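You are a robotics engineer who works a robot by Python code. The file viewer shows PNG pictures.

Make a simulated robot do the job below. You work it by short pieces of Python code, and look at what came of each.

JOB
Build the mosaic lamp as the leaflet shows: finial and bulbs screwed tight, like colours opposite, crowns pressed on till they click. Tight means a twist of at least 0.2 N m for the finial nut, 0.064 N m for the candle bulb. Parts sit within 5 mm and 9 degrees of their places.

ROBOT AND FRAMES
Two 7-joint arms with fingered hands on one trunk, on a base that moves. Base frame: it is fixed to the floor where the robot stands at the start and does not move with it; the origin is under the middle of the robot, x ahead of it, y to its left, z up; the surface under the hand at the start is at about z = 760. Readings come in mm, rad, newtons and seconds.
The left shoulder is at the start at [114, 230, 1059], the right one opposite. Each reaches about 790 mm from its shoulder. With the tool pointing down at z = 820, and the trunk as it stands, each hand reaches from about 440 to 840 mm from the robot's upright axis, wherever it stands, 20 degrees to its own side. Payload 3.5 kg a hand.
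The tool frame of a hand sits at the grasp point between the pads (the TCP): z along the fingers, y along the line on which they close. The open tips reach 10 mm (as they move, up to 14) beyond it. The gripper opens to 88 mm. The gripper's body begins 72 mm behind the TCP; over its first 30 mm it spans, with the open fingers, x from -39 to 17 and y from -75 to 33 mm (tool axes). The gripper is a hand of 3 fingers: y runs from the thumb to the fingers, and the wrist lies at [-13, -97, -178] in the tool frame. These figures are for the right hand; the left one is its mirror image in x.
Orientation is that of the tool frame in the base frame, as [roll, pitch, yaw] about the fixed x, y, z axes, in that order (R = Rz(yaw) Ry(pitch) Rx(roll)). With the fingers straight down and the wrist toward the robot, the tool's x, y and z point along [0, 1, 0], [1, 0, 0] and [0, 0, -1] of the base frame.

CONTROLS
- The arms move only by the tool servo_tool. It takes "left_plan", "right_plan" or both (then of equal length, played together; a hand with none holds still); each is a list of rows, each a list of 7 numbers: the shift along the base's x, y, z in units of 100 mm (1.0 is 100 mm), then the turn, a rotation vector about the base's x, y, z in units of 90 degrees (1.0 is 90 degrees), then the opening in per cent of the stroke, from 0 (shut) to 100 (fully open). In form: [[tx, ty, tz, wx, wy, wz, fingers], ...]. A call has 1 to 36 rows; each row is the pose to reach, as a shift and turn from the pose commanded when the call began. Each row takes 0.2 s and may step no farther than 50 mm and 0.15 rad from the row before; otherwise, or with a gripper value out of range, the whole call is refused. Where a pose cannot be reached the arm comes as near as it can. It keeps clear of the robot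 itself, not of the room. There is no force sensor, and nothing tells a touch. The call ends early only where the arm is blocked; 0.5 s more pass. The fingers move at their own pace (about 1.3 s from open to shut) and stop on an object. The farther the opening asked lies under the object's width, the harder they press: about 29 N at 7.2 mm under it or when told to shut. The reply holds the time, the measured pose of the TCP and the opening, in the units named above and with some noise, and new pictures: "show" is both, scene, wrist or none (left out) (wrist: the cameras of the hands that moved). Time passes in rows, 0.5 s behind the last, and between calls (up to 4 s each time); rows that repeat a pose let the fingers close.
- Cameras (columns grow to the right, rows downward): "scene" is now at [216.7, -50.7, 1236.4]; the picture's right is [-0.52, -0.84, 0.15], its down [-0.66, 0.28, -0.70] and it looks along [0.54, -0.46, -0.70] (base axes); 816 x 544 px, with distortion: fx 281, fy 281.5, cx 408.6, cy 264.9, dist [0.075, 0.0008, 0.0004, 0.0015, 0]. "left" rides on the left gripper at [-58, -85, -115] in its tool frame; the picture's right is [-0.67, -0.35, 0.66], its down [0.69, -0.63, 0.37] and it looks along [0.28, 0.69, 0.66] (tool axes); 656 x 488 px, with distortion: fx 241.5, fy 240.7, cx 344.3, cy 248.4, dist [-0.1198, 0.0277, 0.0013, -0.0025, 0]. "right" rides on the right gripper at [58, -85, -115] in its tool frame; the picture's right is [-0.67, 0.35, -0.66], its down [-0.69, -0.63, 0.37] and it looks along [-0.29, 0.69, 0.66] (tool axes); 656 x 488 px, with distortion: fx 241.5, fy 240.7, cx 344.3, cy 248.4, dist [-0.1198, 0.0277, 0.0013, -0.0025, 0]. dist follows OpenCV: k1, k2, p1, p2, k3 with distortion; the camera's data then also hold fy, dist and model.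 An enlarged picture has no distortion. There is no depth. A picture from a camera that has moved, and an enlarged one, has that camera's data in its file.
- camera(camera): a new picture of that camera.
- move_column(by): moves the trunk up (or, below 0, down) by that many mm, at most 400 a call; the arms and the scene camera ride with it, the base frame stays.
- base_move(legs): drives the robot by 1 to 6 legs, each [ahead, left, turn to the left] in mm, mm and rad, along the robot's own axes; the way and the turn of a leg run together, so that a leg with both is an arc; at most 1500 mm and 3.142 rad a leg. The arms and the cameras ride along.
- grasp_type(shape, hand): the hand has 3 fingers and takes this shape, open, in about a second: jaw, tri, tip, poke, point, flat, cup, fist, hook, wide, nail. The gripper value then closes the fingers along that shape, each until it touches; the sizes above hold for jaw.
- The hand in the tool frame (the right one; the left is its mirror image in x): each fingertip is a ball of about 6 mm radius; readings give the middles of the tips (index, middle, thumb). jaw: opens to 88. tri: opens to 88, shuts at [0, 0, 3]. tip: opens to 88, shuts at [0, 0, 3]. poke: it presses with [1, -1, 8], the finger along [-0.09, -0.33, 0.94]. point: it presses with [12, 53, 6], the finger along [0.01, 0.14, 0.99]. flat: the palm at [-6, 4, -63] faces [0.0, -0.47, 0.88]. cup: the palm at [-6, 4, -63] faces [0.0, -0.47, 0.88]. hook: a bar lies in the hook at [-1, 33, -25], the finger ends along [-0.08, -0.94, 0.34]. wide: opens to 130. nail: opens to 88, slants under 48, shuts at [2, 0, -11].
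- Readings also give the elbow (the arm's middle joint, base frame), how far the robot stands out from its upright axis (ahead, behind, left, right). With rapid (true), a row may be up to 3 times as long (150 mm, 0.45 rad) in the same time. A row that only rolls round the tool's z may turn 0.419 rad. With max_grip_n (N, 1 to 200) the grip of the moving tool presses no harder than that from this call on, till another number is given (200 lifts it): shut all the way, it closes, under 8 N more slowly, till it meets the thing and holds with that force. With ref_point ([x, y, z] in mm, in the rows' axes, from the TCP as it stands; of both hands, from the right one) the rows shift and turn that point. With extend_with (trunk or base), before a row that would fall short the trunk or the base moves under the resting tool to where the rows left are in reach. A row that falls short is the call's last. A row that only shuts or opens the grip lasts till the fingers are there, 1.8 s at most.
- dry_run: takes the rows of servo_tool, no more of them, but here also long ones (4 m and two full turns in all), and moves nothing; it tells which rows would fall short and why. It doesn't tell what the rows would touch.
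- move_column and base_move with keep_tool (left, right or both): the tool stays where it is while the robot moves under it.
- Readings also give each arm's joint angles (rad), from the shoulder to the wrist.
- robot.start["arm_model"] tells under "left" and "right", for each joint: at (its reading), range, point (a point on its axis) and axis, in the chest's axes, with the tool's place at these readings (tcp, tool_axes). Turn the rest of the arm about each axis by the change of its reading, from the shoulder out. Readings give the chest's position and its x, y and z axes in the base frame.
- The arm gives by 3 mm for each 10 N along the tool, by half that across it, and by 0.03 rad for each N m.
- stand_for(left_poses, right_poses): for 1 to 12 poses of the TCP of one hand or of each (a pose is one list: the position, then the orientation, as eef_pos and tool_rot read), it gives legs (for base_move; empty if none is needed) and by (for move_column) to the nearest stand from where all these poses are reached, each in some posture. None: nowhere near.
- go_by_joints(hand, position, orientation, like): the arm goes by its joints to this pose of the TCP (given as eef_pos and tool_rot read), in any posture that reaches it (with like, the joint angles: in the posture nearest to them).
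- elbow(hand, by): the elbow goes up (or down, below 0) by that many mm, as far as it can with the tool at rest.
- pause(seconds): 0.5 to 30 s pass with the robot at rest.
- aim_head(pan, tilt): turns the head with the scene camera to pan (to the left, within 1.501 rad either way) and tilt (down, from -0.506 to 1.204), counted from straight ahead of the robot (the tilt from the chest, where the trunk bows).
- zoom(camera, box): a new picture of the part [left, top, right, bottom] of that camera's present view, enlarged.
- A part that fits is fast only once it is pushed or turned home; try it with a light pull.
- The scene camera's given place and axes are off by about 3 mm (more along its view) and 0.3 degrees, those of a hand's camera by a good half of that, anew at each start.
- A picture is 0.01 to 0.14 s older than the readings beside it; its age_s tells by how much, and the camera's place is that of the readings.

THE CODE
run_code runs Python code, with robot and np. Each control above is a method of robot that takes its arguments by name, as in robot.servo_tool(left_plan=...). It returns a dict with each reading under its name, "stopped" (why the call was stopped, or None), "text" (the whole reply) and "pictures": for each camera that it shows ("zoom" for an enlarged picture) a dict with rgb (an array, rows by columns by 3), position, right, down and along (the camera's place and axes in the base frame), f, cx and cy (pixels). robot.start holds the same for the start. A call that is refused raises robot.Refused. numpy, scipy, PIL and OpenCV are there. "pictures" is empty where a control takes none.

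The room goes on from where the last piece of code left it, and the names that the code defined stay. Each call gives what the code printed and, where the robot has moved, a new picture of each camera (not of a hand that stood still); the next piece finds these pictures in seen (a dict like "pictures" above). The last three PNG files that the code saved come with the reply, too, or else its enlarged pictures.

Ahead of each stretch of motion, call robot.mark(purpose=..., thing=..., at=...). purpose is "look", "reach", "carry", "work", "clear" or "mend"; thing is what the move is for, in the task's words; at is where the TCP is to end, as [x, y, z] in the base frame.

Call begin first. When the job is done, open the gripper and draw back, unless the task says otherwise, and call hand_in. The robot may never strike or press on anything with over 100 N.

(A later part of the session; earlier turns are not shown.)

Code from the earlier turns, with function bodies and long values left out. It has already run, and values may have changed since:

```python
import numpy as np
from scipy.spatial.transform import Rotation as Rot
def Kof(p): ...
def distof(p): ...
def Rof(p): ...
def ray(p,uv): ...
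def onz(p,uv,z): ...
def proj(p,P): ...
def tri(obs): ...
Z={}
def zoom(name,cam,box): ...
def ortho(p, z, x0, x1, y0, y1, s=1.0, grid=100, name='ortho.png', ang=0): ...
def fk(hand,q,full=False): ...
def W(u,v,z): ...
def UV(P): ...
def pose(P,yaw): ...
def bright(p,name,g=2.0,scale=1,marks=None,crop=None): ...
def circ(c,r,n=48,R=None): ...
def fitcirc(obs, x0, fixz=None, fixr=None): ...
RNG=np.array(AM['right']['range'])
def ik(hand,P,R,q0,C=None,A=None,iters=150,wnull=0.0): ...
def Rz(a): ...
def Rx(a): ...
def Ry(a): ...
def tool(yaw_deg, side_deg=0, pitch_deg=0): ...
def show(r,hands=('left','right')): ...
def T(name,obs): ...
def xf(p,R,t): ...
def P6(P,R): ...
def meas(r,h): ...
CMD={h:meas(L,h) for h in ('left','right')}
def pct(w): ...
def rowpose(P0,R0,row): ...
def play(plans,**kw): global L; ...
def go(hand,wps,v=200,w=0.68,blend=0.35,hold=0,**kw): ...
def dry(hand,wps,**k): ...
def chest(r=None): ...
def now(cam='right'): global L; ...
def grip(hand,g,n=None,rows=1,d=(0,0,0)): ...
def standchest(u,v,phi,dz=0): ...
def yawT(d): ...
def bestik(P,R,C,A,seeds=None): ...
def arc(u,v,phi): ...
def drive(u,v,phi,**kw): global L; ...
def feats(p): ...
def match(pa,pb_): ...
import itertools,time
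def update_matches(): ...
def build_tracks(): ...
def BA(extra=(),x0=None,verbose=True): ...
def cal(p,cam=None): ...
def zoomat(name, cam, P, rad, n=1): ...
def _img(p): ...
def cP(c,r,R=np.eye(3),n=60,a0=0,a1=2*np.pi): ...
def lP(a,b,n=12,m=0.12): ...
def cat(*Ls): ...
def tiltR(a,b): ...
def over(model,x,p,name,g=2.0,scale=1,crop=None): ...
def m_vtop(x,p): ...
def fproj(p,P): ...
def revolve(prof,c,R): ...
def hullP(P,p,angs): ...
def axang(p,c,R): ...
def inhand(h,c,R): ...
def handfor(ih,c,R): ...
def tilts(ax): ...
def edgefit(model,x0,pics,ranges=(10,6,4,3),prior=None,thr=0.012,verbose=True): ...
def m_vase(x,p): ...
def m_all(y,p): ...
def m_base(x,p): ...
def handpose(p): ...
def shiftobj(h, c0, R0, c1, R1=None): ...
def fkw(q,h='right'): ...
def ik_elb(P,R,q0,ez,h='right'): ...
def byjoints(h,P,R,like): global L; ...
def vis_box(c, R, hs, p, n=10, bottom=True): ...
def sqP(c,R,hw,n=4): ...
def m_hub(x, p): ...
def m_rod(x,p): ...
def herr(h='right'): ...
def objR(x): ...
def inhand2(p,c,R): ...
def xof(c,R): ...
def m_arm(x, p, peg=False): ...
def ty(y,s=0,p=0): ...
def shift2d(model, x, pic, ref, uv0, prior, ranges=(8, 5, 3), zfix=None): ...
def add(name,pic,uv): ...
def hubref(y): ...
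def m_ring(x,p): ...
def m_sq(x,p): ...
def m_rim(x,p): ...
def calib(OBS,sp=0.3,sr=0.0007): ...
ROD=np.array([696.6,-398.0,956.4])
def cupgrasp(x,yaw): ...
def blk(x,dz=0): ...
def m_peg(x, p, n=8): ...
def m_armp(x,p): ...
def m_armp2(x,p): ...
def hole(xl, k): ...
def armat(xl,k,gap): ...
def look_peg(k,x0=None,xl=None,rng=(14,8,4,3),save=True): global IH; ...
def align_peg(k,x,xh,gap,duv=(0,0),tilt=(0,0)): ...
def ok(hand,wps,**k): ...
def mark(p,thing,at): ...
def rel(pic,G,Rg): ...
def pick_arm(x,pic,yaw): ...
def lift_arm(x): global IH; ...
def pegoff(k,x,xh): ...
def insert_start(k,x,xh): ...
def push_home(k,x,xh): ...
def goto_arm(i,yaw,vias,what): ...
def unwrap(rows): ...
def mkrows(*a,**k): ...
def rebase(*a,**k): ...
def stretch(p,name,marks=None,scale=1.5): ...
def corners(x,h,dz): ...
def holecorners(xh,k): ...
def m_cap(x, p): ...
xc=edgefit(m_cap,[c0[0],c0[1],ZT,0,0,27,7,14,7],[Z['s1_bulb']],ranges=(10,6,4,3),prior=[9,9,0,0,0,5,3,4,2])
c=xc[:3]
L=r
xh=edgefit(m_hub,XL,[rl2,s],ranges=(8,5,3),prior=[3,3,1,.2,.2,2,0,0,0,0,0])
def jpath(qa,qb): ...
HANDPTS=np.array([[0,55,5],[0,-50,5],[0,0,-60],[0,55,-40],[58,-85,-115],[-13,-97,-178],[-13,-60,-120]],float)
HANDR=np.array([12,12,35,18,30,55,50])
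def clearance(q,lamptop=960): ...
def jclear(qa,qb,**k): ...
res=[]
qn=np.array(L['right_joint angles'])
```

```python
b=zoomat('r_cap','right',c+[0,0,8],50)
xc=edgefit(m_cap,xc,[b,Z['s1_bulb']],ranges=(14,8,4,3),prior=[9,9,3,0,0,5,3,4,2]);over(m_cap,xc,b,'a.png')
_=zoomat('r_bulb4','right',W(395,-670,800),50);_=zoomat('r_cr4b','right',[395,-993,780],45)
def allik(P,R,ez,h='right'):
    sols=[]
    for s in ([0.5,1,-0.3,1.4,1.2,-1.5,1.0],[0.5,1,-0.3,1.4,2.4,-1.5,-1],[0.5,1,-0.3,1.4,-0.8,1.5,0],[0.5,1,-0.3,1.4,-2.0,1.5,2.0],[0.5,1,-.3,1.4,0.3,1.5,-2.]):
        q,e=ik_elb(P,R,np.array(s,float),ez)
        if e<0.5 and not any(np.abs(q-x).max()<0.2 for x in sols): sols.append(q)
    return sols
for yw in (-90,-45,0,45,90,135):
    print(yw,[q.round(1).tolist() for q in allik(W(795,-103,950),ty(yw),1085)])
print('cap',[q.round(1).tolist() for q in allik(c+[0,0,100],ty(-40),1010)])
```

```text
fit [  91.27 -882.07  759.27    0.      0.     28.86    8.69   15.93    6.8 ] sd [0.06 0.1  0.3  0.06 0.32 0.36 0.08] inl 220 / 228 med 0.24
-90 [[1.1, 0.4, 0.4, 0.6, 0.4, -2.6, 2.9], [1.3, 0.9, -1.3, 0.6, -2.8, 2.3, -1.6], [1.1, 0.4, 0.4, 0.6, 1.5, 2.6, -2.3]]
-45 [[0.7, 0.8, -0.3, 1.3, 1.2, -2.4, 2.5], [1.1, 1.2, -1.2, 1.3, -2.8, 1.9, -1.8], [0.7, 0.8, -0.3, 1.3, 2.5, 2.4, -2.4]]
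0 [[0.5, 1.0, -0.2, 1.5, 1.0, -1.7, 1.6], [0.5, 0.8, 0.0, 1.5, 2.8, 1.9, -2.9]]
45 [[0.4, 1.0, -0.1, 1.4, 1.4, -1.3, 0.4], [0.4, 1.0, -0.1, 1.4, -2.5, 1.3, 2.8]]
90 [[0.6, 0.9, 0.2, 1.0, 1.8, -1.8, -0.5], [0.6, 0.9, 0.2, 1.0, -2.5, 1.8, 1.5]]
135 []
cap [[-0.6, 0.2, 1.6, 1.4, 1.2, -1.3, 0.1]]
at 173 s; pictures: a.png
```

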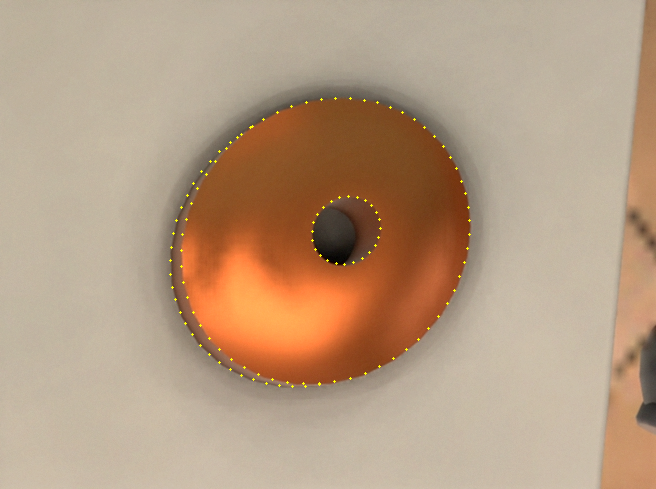

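```python
from scipy.optimize import minimize
CAP=xc[:3].copy()
qb,e=ik_elb(CAP+[0,0,120],ty(-40),np.array([-0.6,0.3,1.4,1.4,1.2,-1.2,0.1]),1060);print(qb.round(2),e)
def segcheck(qa,qb_,n=9):
    Ts=np.array([fkw(qa+t*(qb_-qa))[0] for t in np.linspace(0,1,n)])
    a_,b_=Ts[0],Ts[-1];t=np.clip((Ts-a_)@(b_-a_)/((b_-a_)@(b_-a_)+1e-9),0,1)
    return np.linalg.norm(Ts-(a_+t[:,None]*(b_-a_)),axis=1).max(),min(a_[2],b_[2])-Ts[:,2].min(),np.linalg.norm(np.diff(Ts,axis=0),axis=1).sum()
def cost(qm):
    c_=0
    for qa,qc in ((qn,qm),(qm,qb)):
        dev,sink,ln=segcheck(qa,qc);c_+=ln/300+np.abs(qa-qc).max()*0.5+max(dev-150,0)*0.05+max(sink-20,0)*0.1
        for t in (0.3,0.65,1): c_+=max(50-min(clearance(qa+t*(qc-qa)).values()),0)*0.05*(1 if qc is qm or t<1 else 0)
    return c_+10*np.maximum(RNG[:,0]+.15-qm,0).sum()+10*np.maximum(qm-RNG[:,1]+.15,0).sum()
t0=time.time();best=[]
for s0 in ([-0.2,1.2,-0.3,2.2,1.4,0.1,0.3],[-0.6,1.6,0.5,2.0,1.4,-0.5,0.3]):
    s=minimize(cost,s0,method='Powell',options=dict(maxfev=700,xtol=0.02,ftol=0.005));best.append(s)
    print(s.fun.round(2),s.x.round(2),np.round(segcheck(qn,s.x)),np.round(segcheck(s.x,qb)),jclear(qn,s.x),jclear(s.x,qb),time.time()-t0)
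    jpath(qn,s.x);print('   mid',UV(fkw(s.x)[0]).round());jpath(s.x,qb)
```

```text
[-0.89  0.25  1.36  1.48  1.3  -1.14  0.27] 6.534326113432701e-13
7.92 [-1.39  1.98 -0.45  0.8  -0.15  0.84  0.69] [ 47.  20. 289.] [102.   0. 377.] {'lamp': 443, 'leaf': 136, 'wall': 258, 'low': 71} {'lamp': 453, 'leaf': 52, 'wall': 226, 'low': 29} 4.383246898651123
   tcp [ 442. -761.  942.] wrist [ 383. -764. 1136.] elbow [ 452. -523. 1277.] z axis [-0.21  0.03 -0.98]
   tcp [ 470. -757.  944.] wrist [ 452. -765. 1146.] elbow [ 456. -516. 1289.] z axis [-0.37 -0.13 -0.92]
   tcp [ 512. -772.  962.] wrist [ 525. -753. 1163.] elbow [ 463. -506. 1298.] z axis [-0.4  -0.42 -0.82]
   tcp [ 575. -794.  994.] wrist [ 595. -726. 1184.] elbow [ 473. -494. 1303.] z axis [-0.26 -0.71 -0.66]
   mid [ 659. -805. 1039.]
   tcp [ 666. -790.  948.] wrist [ 589. -718. 1121.] elbow [ 424. -543. 1279.] z axis [ 0.18 -0.75 -0.63]
   tcp [ 665. -790.  922.] wrist [ 548. -711. 1067.] elbow [ 353. -583. 1235.] z axis [ 0.19 -0.7  -0.69]
   tcp [ 621. -805.  912.] wrist [ 511. -707. 1052.] elbow [ 279. -594. 1178.] z axis [ 0.07 -0.58 -0.81]
   tcp [ 534. -807.  896.] wrist [ 446. -719. 1056.] elbow [ 207. -573. 1116.] z axis [-0.02 -0.31 -0.95]
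9.68 [-1.38  1.74 -0.77  0.67  0.22  2.7   2.85] [ 46.   0. 349.] [150.   0. 531.] {'lamp': 442, 'leaf': 190, 'wall': 308, 'low': 110} {'lamp': 444, 'leaf': 90, 'wall': 261, 'low': 26} 11.819225788116455
   tcp [ 485. -741.  978.] wrist [ 364. -773. 1137.] elbow [ 446. -530. 1267.] z axis [ 0.19  0.43 -0.88]
   tcp [ 535. -701. 1017.] wrist [ 407. -790. 1147.] elbow [ 440. -534. 1273.] z axis [ 0.26  0.76 -0.59]
   tcp [ 572. -672. 1067.] wrist [ 451. -800. 1168.] elbow [ 435. -536. 1280.] z axis [ 0.27  0.93 -0.26]
   tcp [ 602. -653. 1118.] wrist [ 494. -803. 1201.] elbow [ 432. -536. 1288.] z axis [ 0.33  0.94 -0.  ]
   mid [ 632. -639. 1165.]
   tcp [ 594. -657. 1055.] wrist [ 463. -802. 1111.] elbow [ 371. -575. 1261.] z axis [ 0.29  0.96 -0.04]
   tcp [ 628. -683.  970.] wrist [ 447. -760. 1023.] elbow [ 312. -594. 1214.] z axis [ 0.56  0.74 -0.36]
   tcp [ 638. -740.  926.] wrist [ 450. -724. 1000.] elbow [ 253. -592. 1161.] z axis [ 0.72  0.28 -0.64]
   tcp [ 567. -785.  896.] wrist [ 423. -720. 1024.] elbow [ 195. -567. 1108.] z axis [ 0.44  0.   -0.9 ]
at 173 s; pictures: none, as the robot has not moved
```

```python
best=[]
for s0 in ([-0.9,1.6,-0.5,1.0,0.3,0.6,0.6],[-0.6,1.0,-0.4,1.6,1.4,0.1,0.5],[-0.9,1.9,-1,1.3,1.0,-1.0,1.5]):
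    s=minimize(cost,s0,method='Powell',bounds=[(a_+.12,b_-.12) for a_,b_ in RNG],options=dict(maxfev=900,xtol=0.02,ftol=0.003));best.append(s)
    print(s.fun.round(2),s.x.round(2),np.round(segcheck(qn,s.x)),np.round(segcheck(s.x,qb)),jclear(qn,s.x),jclear(s.x,qb))
    jpath(qn,s.x);print('   mid',UV(fkw(s.x)[0]).round());jpath(s.x,qb)
```

```text
7.69 [-1.02  2.12 -0.73  0.75 -1.42 -0.03 -0.57] [128.  22. 682.] [103.   9. 631.] {'lamp': 431, 'leaf': 136, 'wall': 86, 'low': 61} {'lamp': 424, 'leaf': 46, 'wall': 67, 'low': 15}
   tcp [ 397. -771.  940.] wrist [ 400. -762. 1143.] elbow [ 457. -517. 1282.] z axis [-0.45 -0.24 -0.86]
   tcp [ 427. -832.  982.] wrist [ 485. -757. 1161.] elbow [ 465. -505. 1298.] z axis [-0.31 -0.76 -0.57]
   tcp [ 557. -887. 1062.] wrist [ 571. -732. 1192.] elbow [ 476. -488. 1311.] z axis [ 0.32 -0.88 -0.35]
   tcp [ 739. -850. 1146.] wrist [ 650. -687. 1228.] elbow [ 489. -468. 1320.] z axis [ 0.8  -0.47 -0.37]
   mid [ 879. -725. 1193.]
   tcp [ 829. -744. 1061.] wrist [ 651. -672. 1126.] elbow [ 457. -519. 1273.] z axis [ 0.99  0.07 -0.08]
   tcp [ 758. -788. 1005.] wrist [ 599. -668. 1043.] elbow [ 392. -567. 1215.] z axis [ 0.77 -0.56  0.31]
   tcp [ 641. -832.  940.] wrist [ 552. -669. 1021.] elbow [ 312. -585. 1156.] z axis [ 0.11 -0.99 -0.07]
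   tcp [ 521. -822.  880.] wrist [ 473. -699. 1035.] elbow [ 226. -570. 1102.] z axis [-0.26 -0.63 -0.73]
7.18 [-0.42  1.95 -0.35  1.88  2.64  2.39 -0.39] [ 88.  15. 534.] [143.   0. 815.] {'lamp': 162, 'leaf': 64, 'wall': 157, 'low': 77} {'lamp': 140, 'leaf': 36, 'wall': 65, 'low': 37}
   tcp [ 549. -723.  948.] wrist [ 382. -701. 1062.] elbow [ 461. -517. 1267.] z axis [ 0.48  0.07 -0.87]
   tcp [ 655. -661.  982.] wrist [ 457. -630. 1014.] elbow [ 471. -506. 1273.] z axis [ 0.82  0.06 -0.58]
   tcp [ 722. -606. 1034.] wrist [ 533. -539. 1004.] elbow [ 481. -493. 1283.] z axis [ 0.96 -0.06 -0.27]
   tcp [ 757. -551. 1082.] wrist [ 596. -438. 1032.] elbow [ 490. -479. 1295.] z axis [ 0.97 -0.24 -0.1 ]
   mid [ 768. -487. 1118.]
   tcp [ 839. -390. 1097.] wrist [ 643. -340. 1077.] elbow [ 472. -511. 1232.] z axis [ 0.97  0.2  -0.13]
   tcp [ 845. -372. 1111.] wrist [ 647. -398. 1076.] elbow [ 416. -546. 1162.] z axis [ 0.85  0.52 -0.11]
   tcp [ 810. -451. 1076.] wrist [ 615. -508. 1070.] elbow [ 336. -563. 1107.] z axis [ 0.77  0.54 -0.35]
   tcp [ 698. -617.  974.] wrist [ 515. -636. 1059.] elbow [ 240. -556. 1072.] z axis [ 0.59  0.25 -0.77]
8.39 [-1.02  2.38 -0.86  2.22 -0.44 -1.36 -1.09] [133.  20. 697.] [149.   0. 590.] {'lamp': 294, 'leaf': 134, 'wall': 322, 'low': 53} {'lamp': 201, 'leaf': 19, 'wall': 220, 'low': 27}
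   tcp [ 313. -752.  938.] wrist [ 345. -719. 1136.] elbow [ 461. -509. 1295.] z axis [-0.59 -0.28 -0.76]
   tcp [ 287. -770.  975.] wrist [ 379. -679. 1131.] elbow [ 474. -486. 1321.] z axis [-0.45 -0.79 -0.41]
   tcp [ 386. -786. 1000.] wrist [ 415. -628. 1124.] elbow [ 489. -455. 1341.] z axis [ 0.3  -0.86 -0.41]
   tcp [ 540. -687.  980.] wrist [ 444. -567. 1113.] elbow [ 505. -418. 1351.] z axis [ 0.75 -0.18 -0.63]
   mid [ 597. -463.  957.]
   tcp [ 669. -451.  931.] wrist [ 485. -452. 1016.] elbow [ 488. -478. 1302.] z axis [ 0.89  0.43 -0.17]
   tcp [ 712. -512.  940.] wrist [ 541. -426. 1008.] elbow [ 423. -549. 1239.] z axis [ 0.94 -0.32  0.14]
   tcp [ 681. -620.  934.] wrist [ 576. -487. 1045.] elbow [ 337. -583. 1172.] z axis [ 0.38 -0.91 -0.14]
   tcp [ 579. -717.  904.] wrist [ 520. -619. 1072.] elbow [ 239. -574. 1108.] z axis [-0.17 -0.66 -0.73]
at 173 s; pictures: none, as the robot has not moved
```

```python
Rg=ty(-30)
G,Rg_=rel(b,CAP+[0,0,45]-Rg@np.array([-1.2,-0.5,0]),Rg)
print(ok('right',[(G,Rg_,85),(G-[0,0,36],None,None),(G+[0,0,155],None,None),(W(560,-560,1010),ty(0),None),(W(650,-310,1070),ty(25),None)]))
r=go('right',[(G,Rg_,83)],v=170)
b=zoomat('r_cap2','right',CAP+[0,0,8],45)
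x2=edgefit(m_cap,xc,[b],ranges=(14,8,4,3),prior=[5,5,3,0,0,0,1,1,0]);over(m_cap,x2,b,'a.png');print(handpose(b)[0],L['right_fingertips'])
```

```text
DRY: right hand would fall short: row 19, 20, 21, 22, 23, 24, 25 (row 19: joint 2 at its end (1 is at the shoulder); short by 9.0 mm and 0.017 rad; another posture of the arm reaches the last pose; with extend_with the robot looks for a place from which the rows are in reach)
False
right t 174.9 at [  92.2 -881.   802.3] err [-0.3  0.8 -0.5] rot err [ 0.004 -0.003  0.001] grip 73.8 q [-0.353, 1.393, -2.049, 1.208, 1.861, 1.26, 0.728] elb [190.8, -662.2, 1163.3]
["right joints allow a turn about the tool's z of: [2.618, -0.873]"]
fit [  90.83 -882.61  759.53    0.      0.     28.86    8.89   16.02    6.8 ] sd [0.07 0.21 0.5  0.27 0.3 ] inl 96 / 106 med 0.24
[  92.33428733 -881.25837239  803.09961832] [[5.5, 43.0, 2.9], [-9.4, 42.5, 3.6], [0.0, -44.0, 2.6]]
at 175 s; pictures: scene, right, a.png
```

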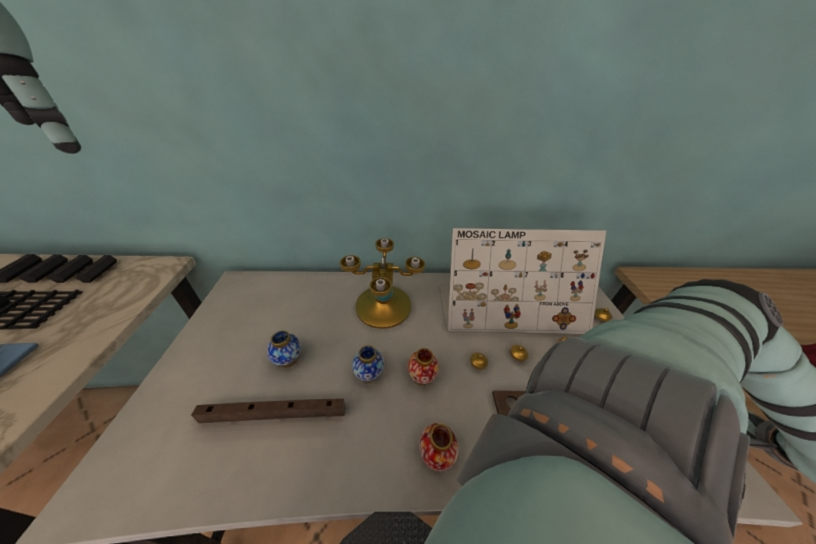

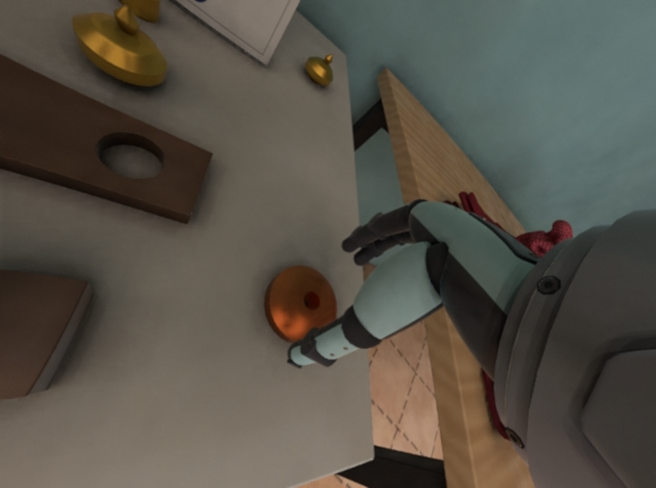

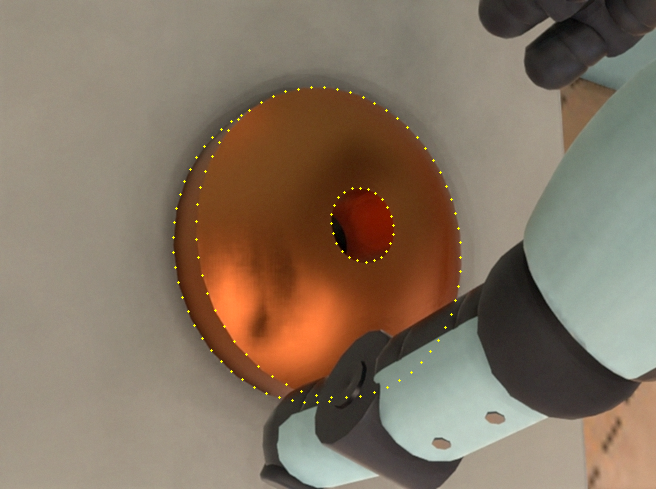

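```python
G,Rg_=rel(b,x2[:3]+[0,0,9.3]-Rg@np.array([-1.2,-0.5,0]),Rg)
pre=[(G,Rg_,80),(G+[0,0,90],None,None)]
for nm,path in {
 'retrace':[(CAP+[0,0,200],ty(-30),None),(W(560,-560,990),ty(0),None),(W(660,-300,990),ty(25),None)],
 'retrace+lamp':[(CAP+[0,0,200],ty(-30),None),(W(560,-560,990),ty(0),None),(W(660,-300,990),ty(25),None),(W(795,-103,1000),ty(45),None),(W(795,-103,935),None,None)],
 'wide':[(W(600,-620,900),ty(-30),None),(W(690,-330,985),ty(-10),None),(W(795,-103,1000),ty(0),None),(W(795,-103,935),None,None)],
 'wide-45':[(W(600,-620,900),ty(-50),None),(W(690,-330,985),ty(-60),None),(W(795,-103,1000),ty(-45),None),(W(795,-103,935),None,None)],
 'wide+45':[(W(600,-620,900),ty(0),None),(W(690,-330,985),ty(45),None),(W(795,-103,1000),ty(45),None),(W(795,-103,935),None,None)]}.items():
    print(nm,ok('right',pre+path))
```

```text
retrace True
DRY: right hand would fall short: row 28, 29 (row 28: joint 1, 5 at its end (1 is at the shoulder); short by 31.0 mm and 0.0 rad; another posture of the arm reaches the last pose; with extend_with the robot looks for a place from which the rows are in reach)
retrace+lamp False
DRY: right hand would fall short: row 17, 18, 19, 20, 21, 22, 23, 24, 25, 26, 27 (row 17: joint 2, 5 at its end (1 is at the shoulder); short by 11.0 mm and 0.017 rad; another posture of the arm reaches the last pose; with extend_with the robot looks for a place from which the rows are in reach)
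wide False
DRY: right hand would fall short: row 13, 14, 15, 16, 17, 18, 19, 20, 21, 22, 23, 24, 25, 26, 27 (row 13: joint 2, 5 at its end (1 is at the shoulder); short by 10.0 mm and 0.017 rad; another posture of the arm reaches the last pose; with extend_with the robot looks for a place from which the rows are in reach)
wide-45 False
DRY: right hand would fall short: row 26, 27 (row 26: joint 1, 2 at its end (1 is at the shoulder); short by 21.0 mm and 0.0 rad; another posture of the arm reaches the last pose; with extend_with the robot looks for a place from which the rows are in reach)
wide+45 False
at 175 s; pictures: scene
```

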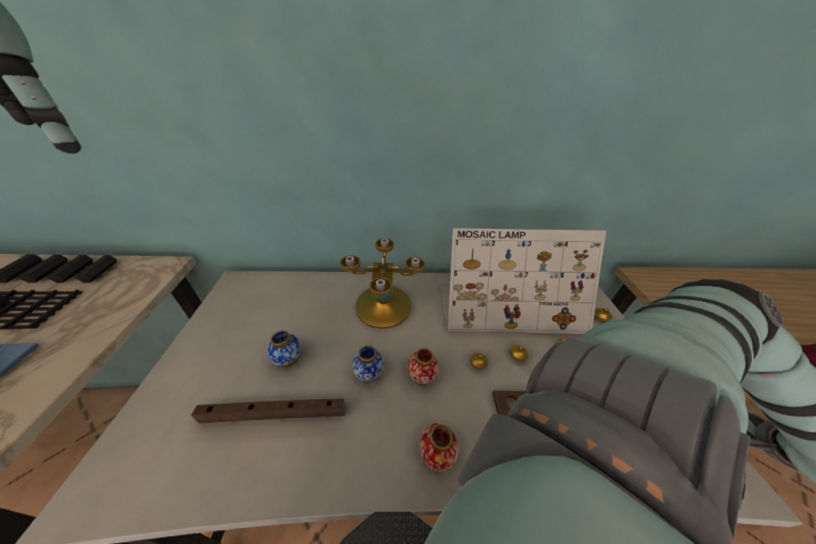

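```python
r=go('right',[(G+[0,0,8],Rg_,80),(G,None,79,25)],v=90)
b=zoomat('r_cap3','right',CAP+[0,0,8],45)
x3=edgefit(m_cap,x2,[b],ranges=(10,6,4,3),prior=[5,5,3,0,0,0,0,0,0]);print(inhand2(b,x3[:3],np.eye(3))[0].round(1),L['right_fingertips'])
r=grip('right',0,n=10);print(L['right_fingertips'])
b=zoomat('r_cap3','right',CAP+[0,0,8],45)
x3=edgefit(m_cap,x3,[b],ranges=(10,6,4,3),prior=[5,5,3,5,5,0,0,0,0]);over(m_cap,x3,b,'a.png');print(inhand2(b,x3[:3],np.eye(3))[0].round(1))
```

```text
right t 176.4 at [  91.3 -883.4  769.5] err [-0.9 -0.5  1. ] rot err [-0.003  0.001 -0.002] grip 68.0 q [-0.356, 1.297, -2.019, 1.084, 1.918, 1.189, 0.747] elb [176.9, -657.0, 1135.6]
["right joints allow a turn about the tool's z of: [2.269, -0.698]"]
fit [  90.21 -882.68  758.96    0.      0.     28.86    8.89   16.02    6.8 ] sd [0.08 0.22 0.3 ] inl 80 / 91 med 0.26
[-0.7 -0.6 10.8] [[4.9, 39.5, 3.2], [-8.5, 38.9, 3.0], [0.0, -41.4, 1.5]]
right t 177.1 at [  91.1 -883.5  769.5] err [-1.1 -0.6  1. ] rot err [-0.001  0.    -0.002] grip 55.8 q [-0.356, 1.297, -2.021, 1.084, 1.916, 1.189, 0.75] elb [173.0, -655.1, 1134.2]
["right joints allow a turn about the tool's z of: [2.269, -0.698]"]
[[5.5, 32.1, 3.2], [-8.7, 34.7, 3.1], [-0.2, -36.1, 2.1]]
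fit [  90.2  -882.52  758.95    0.14   -0.54   28.86    8.89   16.02    6.8 ] sd [0.13 0.32 0.35 0.35 0.43] inl 86 / 91 med 0.24
[-0.4 -0.6 10.7]
at 177 s; pictures: scene, right, a.png
```

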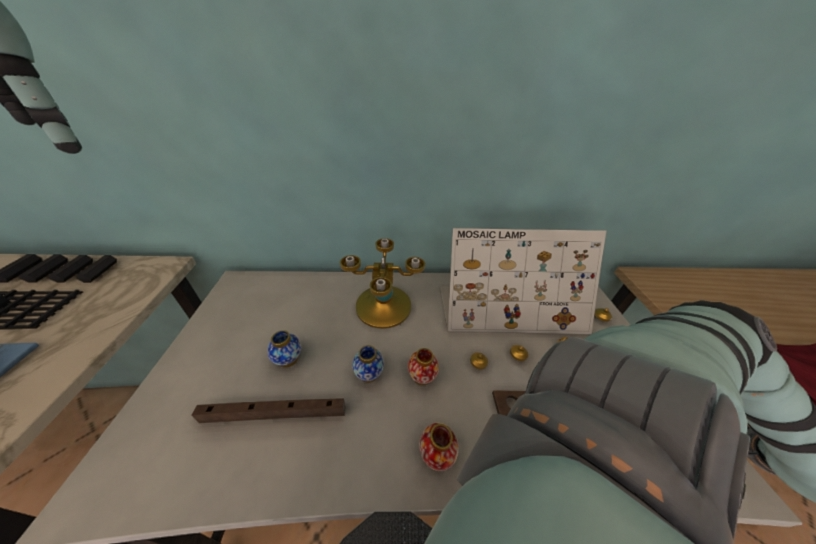

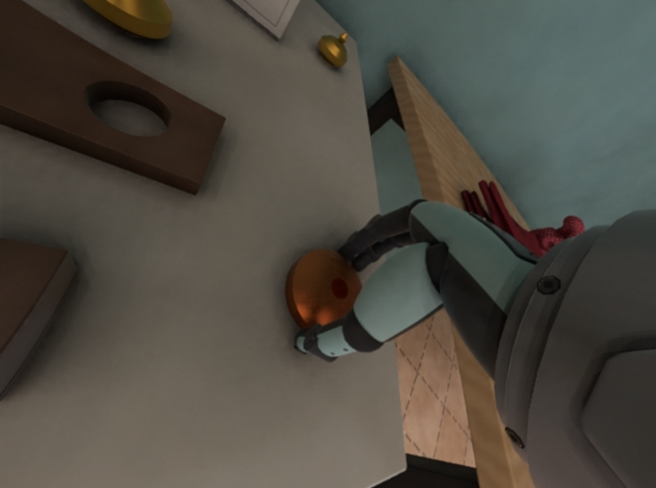

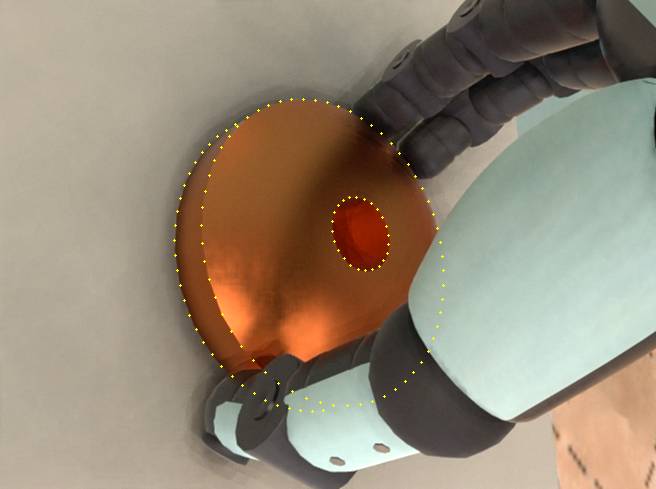

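```python
mark('carry','cap',W(795,-103,936))
P,R=CMD['right']
r=go('right',[(P+[0,0,25],None,None)],v=40)
b=zoomat('r_cap3','right',CAP+[0,0,33],45)
x0=x3.copy();x0[2]+=25
x3=edgefit(m_cap,x0,[b],ranges=(14,10,6,4,3),prior=[5,5,5,8,8,0,0,0,0]);over(m_cap,x3,b,'a.png');IH=inhand2(b,x3[:3],tiltR(x3[3],x3[4]));print(IH[0].round(1),L['right_fingertips'])
```

```text
right t 179.3 at [  92.3 -884.5  792.6] err [ 0.1 -1.6 -0.9] rot err [-0.001  0.    -0.002] grip 0.0 q [-0.365, 1.368, -2.021, 1.166, 1.876, 1.223, 0.737] elb [186.0, -659.7, 1156.0]
["right joints allow a turn about the tool's z of: [2.443, -0.698]"]
fit [  89.49 -883.74  781.72    2.52    6.12   28.86    8.89   16.02    6.8 ] sd [0.2  0.62 0.64 0.58 0.75] inl 28 / 48 med 0.83
[-3.4 -2.7 10.7] [[4.5, 3.0, 3.9], [-9.0, 7.9, 4.5], [0.4, -8.5, 3.0]]
at 179 s; pictures: scene, right, a.png
```

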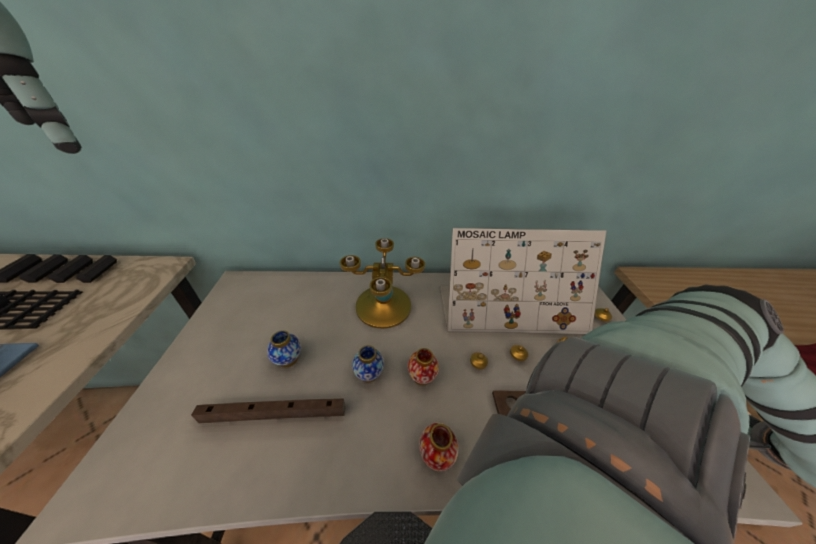

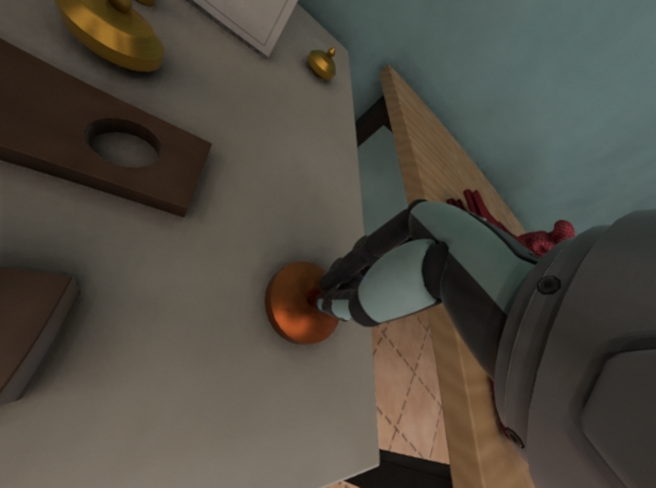

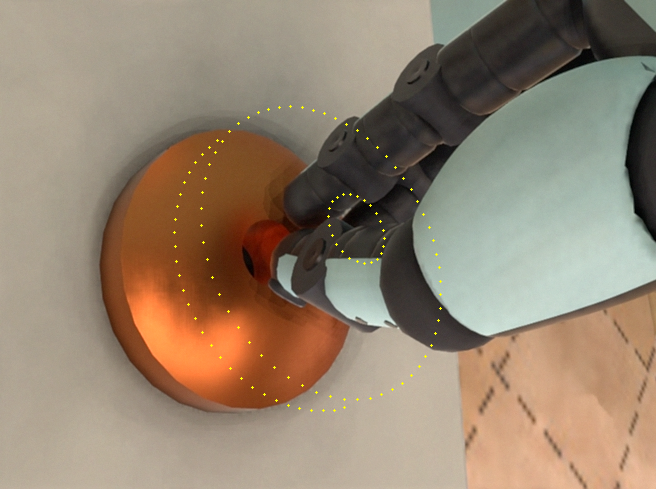

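```python
x2=edgefit(m_cap,np.r_[90.2,-882.6,758.9,0,0,x3[5:]],[b],ranges=(20,14,8,4,3),prior=[5,5,1,0,0,0,0,0,0]);print(inhand2(b,x2[:3],np.eye(3))[0].round(1))
mark('mend','cap',x2[:3]+[0,0,8])
r=grip('right',80)
Rg=ty(-30,0,-0.8)
G,Rg_=rel(b,x2[:3]+[0,0,7.3]-Rg@np.array([-1.2,-0.8,0]),Rg)
r=go('right',[(G+[0,0,8],Rg_,78),(G,None,76,20)],v=60)
b=zoomat('r_cap3','right',CAP+[0,0,8],45)
x3=edgefit(m_cap,x2,[b],ranges=(10,6,4,3),prior=[5,5,3,0,0,0,0,0,0]);print(inhand2(b,x3[:3],np.eye(3))[0].round(1),L['right_fingertips'])
over(m_cap,x3,b,'a.png')
```

```text
fit [  92.8  -881.55  758.26    0.      0.     28.86    8.89   16.02    6.8 ] sd [0.07 0.17 0.28] inl 93 / 108 med 0.25
[ 0.7 -2.5 34.2]
right t 180.3 at [  92.5 -883.7  794.1] err [ 0.3 -0.8  0.6] rot err [-0.001  0.    -0.002] grip 71.2 q [-0.363, 1.372, -2.021, 1.173, 1.878, 1.225, 0.733] elb [187.2, -657.7, 1155.1]
["right joints allow a turn about the tool's z of: [2.443, -0.698]"]
right t 182.0 at [  91.4 -881.2  768.9] err [-1.2 -0.6  2.2] rot err [-0.002  0.002 -0.002] grip 67.4 q [-0.368, 1.297, -1.995, 1.086, 1.916, 1.19, 0.737] elb [174.9, -655.4, 1136.3]
["right joints allow a turn about the tool's z of: [2.443, -0.524]"]
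fit [  90.96 -881.17  758.19    0.      0.     28.86    8.89   16.02    6.8 ] sd [0.09 0.23 0.31] inl 77 / 89 med 0.25
[-1.9 -0.  10.4] [[4.9, 40.4, 3.5], [-9.7, 40.1, 2.4], [-0.4, -41.0, 2.7]]
at 182 s; pictures: scene, right, a.png
```

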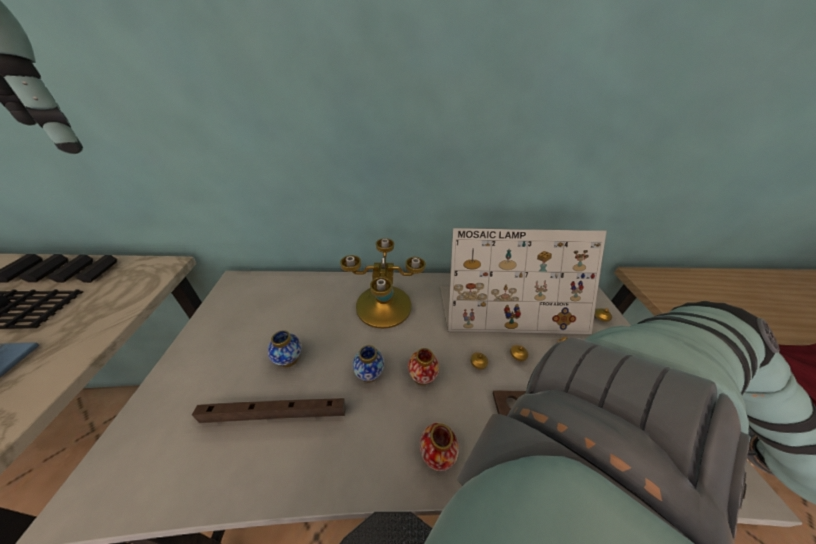

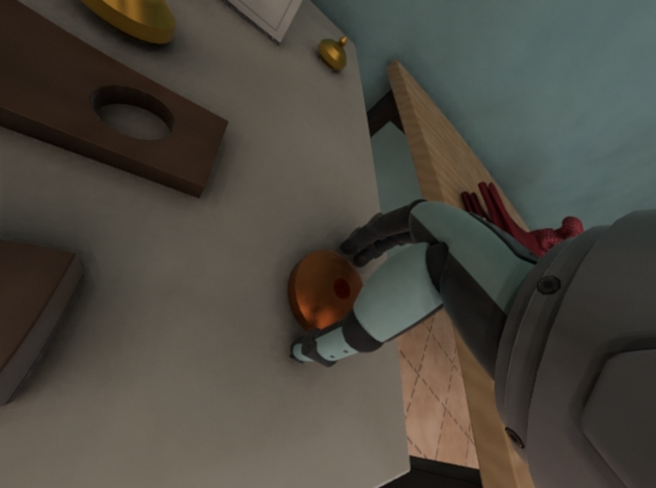

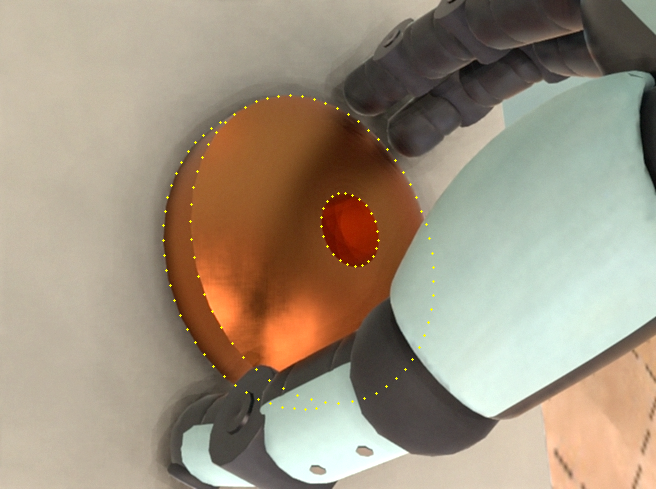

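```python
r=grip('right',0,n=5,rows=4);print(L['right_fingertips'])
b=zoomat('r_cap3','right',CAP+[0,0,8],45)
x3=edgefit(m_cap,x3,[b],ranges=(10,6,4,3),prior=[5,5,3,5,5,0,0,0,0]);over(m_cap,x3,b,'a.png',scale=1.5);print(inhand2(b,x3[:3],np.eye(3))[0].round(1))
```

```text
right t 183.3 at [  91.3 -880.   769.2] err [-1.3  0.6  2.5] rot err [-0.     0.006 -0.002] grip 52.3 q [-0.368, 1.297, -1.997, 1.087, 1.913, 1.19, 0.738] elb [174.9, -655.4, 1136.3]
["right joints allow a turn about the tool's z of: [2.443, -0.524]"]
[[4.3, 32.0, 2.5], [-8.9, 31.0, 3.7], [0.0, -35.3, 2.0]]
fit [  90.95 -880.82  758.75    0.18   -0.52   28.86    8.89   16.02    6.8 ] sd [0.16 0.35 0.4  0.37 0.51] inl 78 / 88 med 0.21
[-1.7  0.3 11. ]
at 183 s; pictures: scene, right, a.png
```

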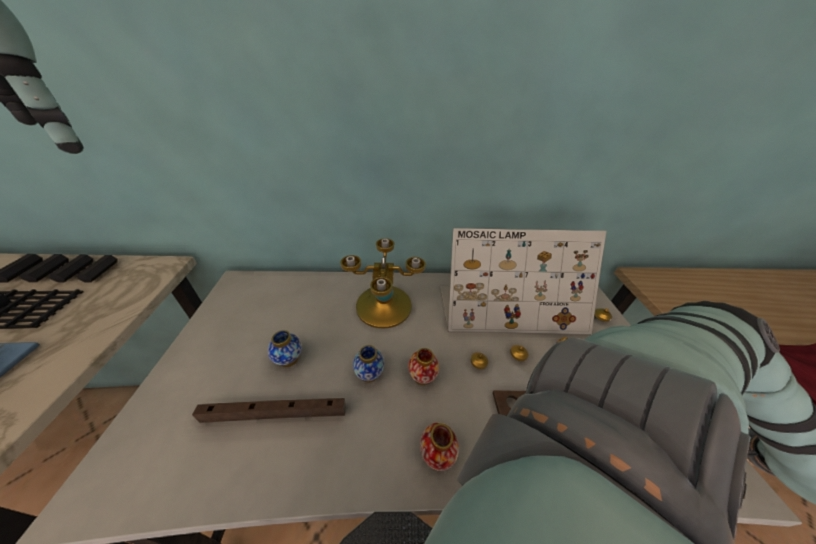

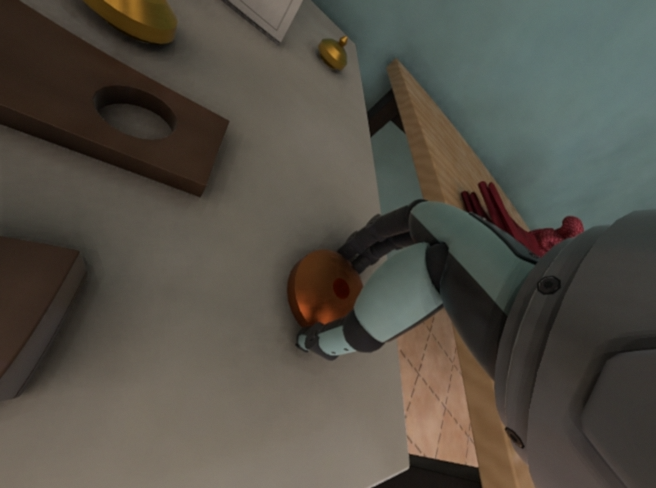

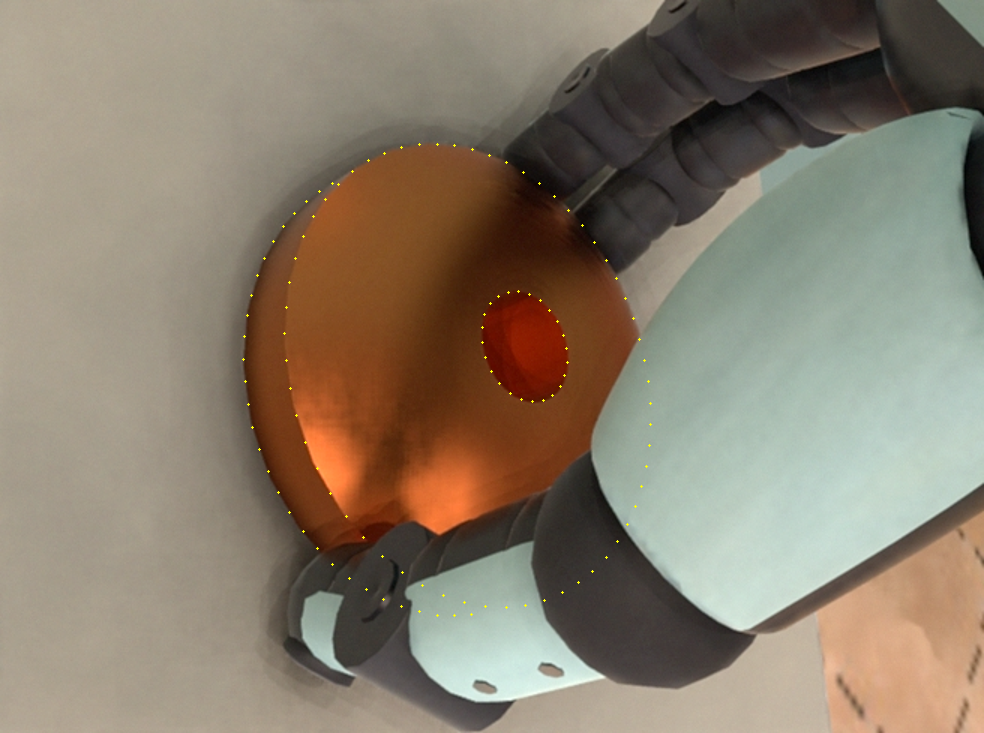

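```python
mark('carry','cap',W(795,-103,936))
P,R=CMD['right']
r=go('right',[(P+[0,0,18],None,None)],v=25)
b=zoomat('r_cap3','right',CAP+[0,0,23],45)
x0=x3.copy();x0[2]+=15
x3=edgefit(m_cap,x0,[b],ranges=(14,10,6,4,3),prior=[5,5,5,8,8,0,0,0,0]);over(m_cap,x3,b,'a.png');IH=inhand2(b,x3[:3],tiltR(x3[3],x3[4]));print(IH[0].round(1),L['right_fingertips'])
```

```text
right t 184.8 at [  92.2 -880.7  784.4] err [-0.4 -0.1 -0.3] rot err [-0.002  0.001 -0.002] grip 51.4 q [-0.374, 1.349, -1.993, 1.159, 1.892, 1.225, 0.712] elb [178.5, -661.0, 1149.8]
["right joints allow a turn about the tool's z of: [2.443, -0.698]"]
fit [  91.77 -883.4   773.64    0.96   -1.36   28.86    8.89   16.02    6.8 ] sd [0.14 0.35 0.38 0.37 0.47] inl 80 / 89 med 0.18
[-1.   0.1 11.2] [[4.3, 32.0, 2.5], [-9.2, 31.3, 3.6], [0.3, -33.2, 2.3]]
at 185 s; pictures: scene, right, a.png
```

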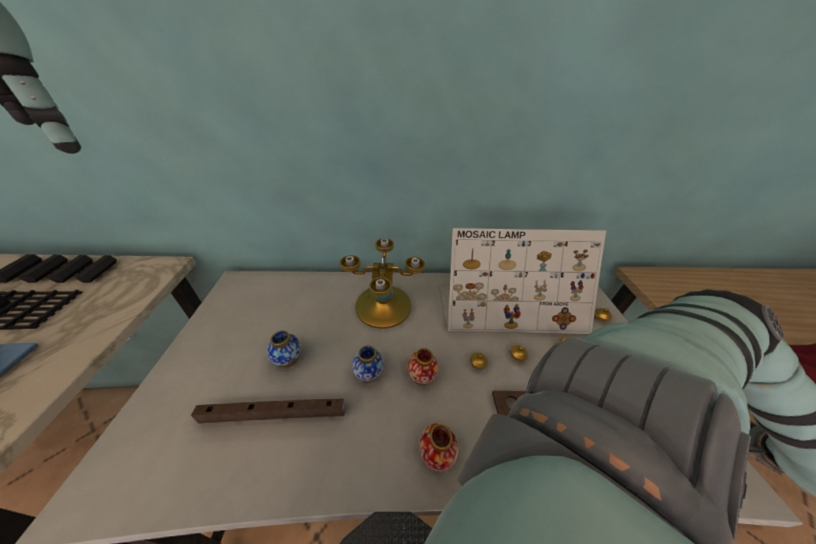

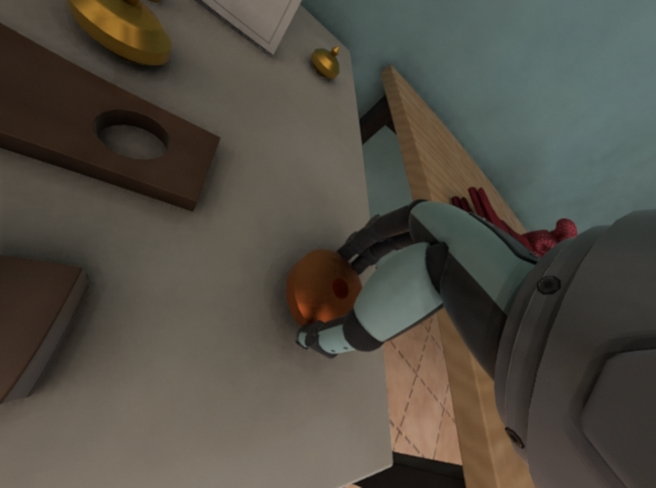

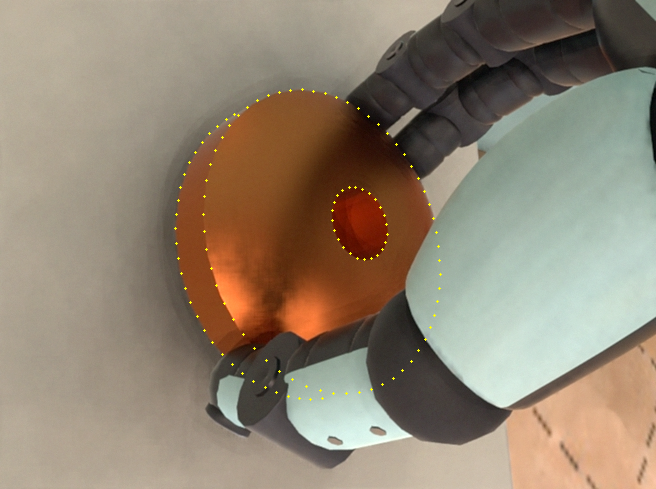

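```python
P,R=CMD['right']
def tryp(path,tail,v=200):
    rows=mkrows('right',path,v=v);n=len(rows)
    P0,R0=CMD['right']
    tl=[[*((np.array(p)-P0)/100),*(Rot.from_matrix(Rr@R0.T).as_rotvec()/(np.pi/2)),0.] for p,Rr in tail]
    allr=unwrap([[float(x) for x in r] for r in rows+tl])
    if len(allr)>36:
        allr=[allr[int(round(i))] for i in np.linspace(0,n-1,36-len(tl))]+allr[n:]
    t=robot.dry_run(right_plan=allr)['text'].split('\n')[0]
    return n,len(allr),t[:130]
t0=time.time()
for nm,path,ye in [
 ('a',[(W(560,-560,960),ty(0),None),(W(660,-300,985),ty(25),None),(W(720,-130,990),ty(100),None),(W(795,-103,990),ty(60),None)],60),
 ('b',[(W(560,-560,900),ty(0),None),(W(620,-330,930),ty(50),None),(W(660,-200,985),ty(90),None),(W(795,-103,990),ty(60),None)],60),
 ('c',[(W(540,-560,880),ty(10),None),(W(600,-330,900),ty(60),None),(W(640,-230,985),ty(90),None),(W(795,-103,990),ty(60),None)],60),
 ('d',[(W(540,-560,880),ty(-20),None),(W(600,-330,900),ty(0),None),(W(640,-230,985),ty(30),None),(W(795,-103,990),ty(45),None)],45),
 ('e',[(W(540,-560,880),ty(20),None),(W(660,-330,930),ty(80),None),(W(720,-230,990),ty(100),None),(W(795,-103,990),ty(80),None)],80),
 ('f',[(W(620,-600,880),ty(-10),None),(W(670,-330,930),ty(20),None),(W(720,-260,990),ty(60),None),(W(795,-103,990),ty(80),None)],80),
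 ]:
    print(nm,tryp([(P+[0,0,70],None,None)]+path,[(W(795,-103,935),ty(ye)),(W(795,-103,880),ty(ye)),(W(795,-103,950),ty(-40))]))
print(time.time()-t0)
```

```text
a (33, 36, 'every row is in reach')
b (26, 29, 'right hand would fall short: row 27, 28, 29 (row 27: joint 1, 2 at its end (1 is at the shoulder); short by 55.0 mm and 0.0 rad; a')
c (26, 29, 'right hand would fall short: row 27, 28, 29 (row 27: joint 1, 2 at its end (1 is at the shoulder); short by 55.0 mm and 0.0 rad; a')
d (25, 28, 'right hand would fall short: row 26, 27, 28 (row 26: joint 1, 5 at its end (1 is at the shoulder); short by 47.0 mm and 0.0 rad; a')
e (25, 28, 'right hand would fall short: row 28 (row 28: joint 5, 7 at its end (1 is at the shoulder); short by 42.0 mm and 1.257 rad; another')
f (27, 30, 'every row is in reach')
6.0822062492370605
at 185 s; pictures: scene
```

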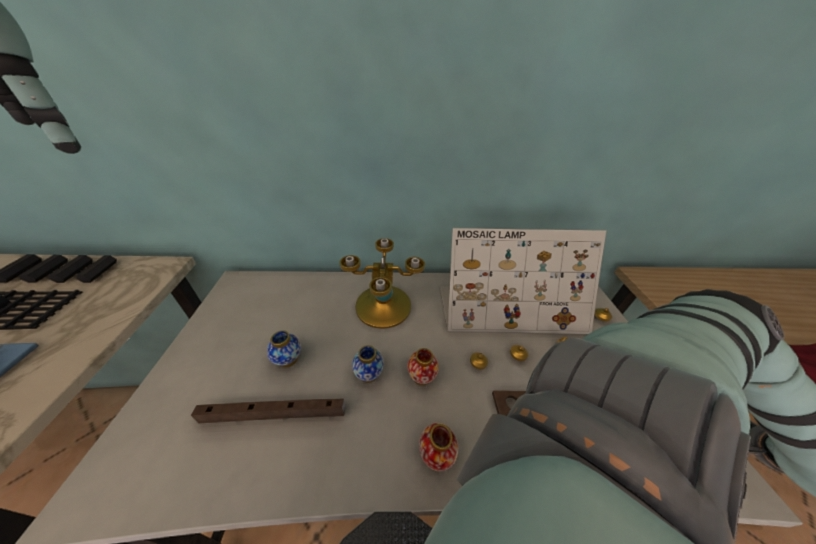

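```python
path=[(P+[0,0,70],None,None),(W(620,-600,880),ty(-10),None),(W(670,-330,930),ty(20),None),(W(720,-260,990),ty(60),None),(W(795,-103,990),ty(80),None)]
r=go('right',path,v=200)
def m_tip(x,p):
    # stud: top centre; silhouette lines and top circle; square shoulder
    c=np.array(x[:3]);v=np.array(p['position'])-c;n=np.array([-v[1],v[0],0]);n/=np.linalg.norm(n)
    return cat(cP(c,x[4],n=16),lP(c+n*x[3]-[0,0,2],c+n*x[3]-[0,0,16]),lP(c-n*x[3]-[0,0,2],c-n*x[3]-[0,0,16]))
b=zoomat('b','right',ROD+[0,0,0],65);s=zoomat('s','scene',ROD+[0,0,0],60)
Ph,Rh=handpose(b);x0=np.r_[xof(Ph+Rh@IH[0],Rh@IH[1])[:5],x3[5:]]
xx=edgefit(m_cap,x0,[b],ranges=(14,10,6,4,3),prior=[5,5,5,8,8,0,0,0,0]);IH=inhand2(b,xx[:3],tiltR(xx[3],xx[4]));print(IH[0].round(1))
xl=edgefit(m_hub,xh,[b],ranges=(12,8,5,3),prior=[3,3,1,.2,.2,2,0,0,0,0,0])
bright(b,'b.png',scale=1.5,marks=[(m_cap(xx,b)[0],'yellow'),(m_hub(xl,b)[0],'cyan')]);bright(s,'a.png',marks=[(m_cap(xx,s)[0],'yellow')])
```

```text
right t 190.7 at [ 696.9 -398.3  990.1] err [ 0.4 -1.3  0.1] rot err [ 0.005  0.001 -0.002] grip 51.9 q [1.031, 1.494, -1.218, 1.227, 2.517, -0.96, -0.644] elb [384.3, -560.8, 1241.0]
["right joints allow a turn about the tool's z of: [0.524, -0.698]"]
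fit [ 697.66 -397.23  977.41    0.18    0.73   28.86    8.89   16.02    6.8 ] sd [0.36 0.26 0.47 0.63 0.52] inl 72 / 94 med 0.35
[-0.9  0.2 12.5]
fit [ 696.97 -397.01  913.58    0.04    0.04   65.98   29.     29.62   19.59    5.28    4.86] sd [0.23 0.13 0.53 0.18 0.19 0.21] inl 81 / 132 med 0.45
at 191 s; pictures: scene, right, b.png, a.png
```

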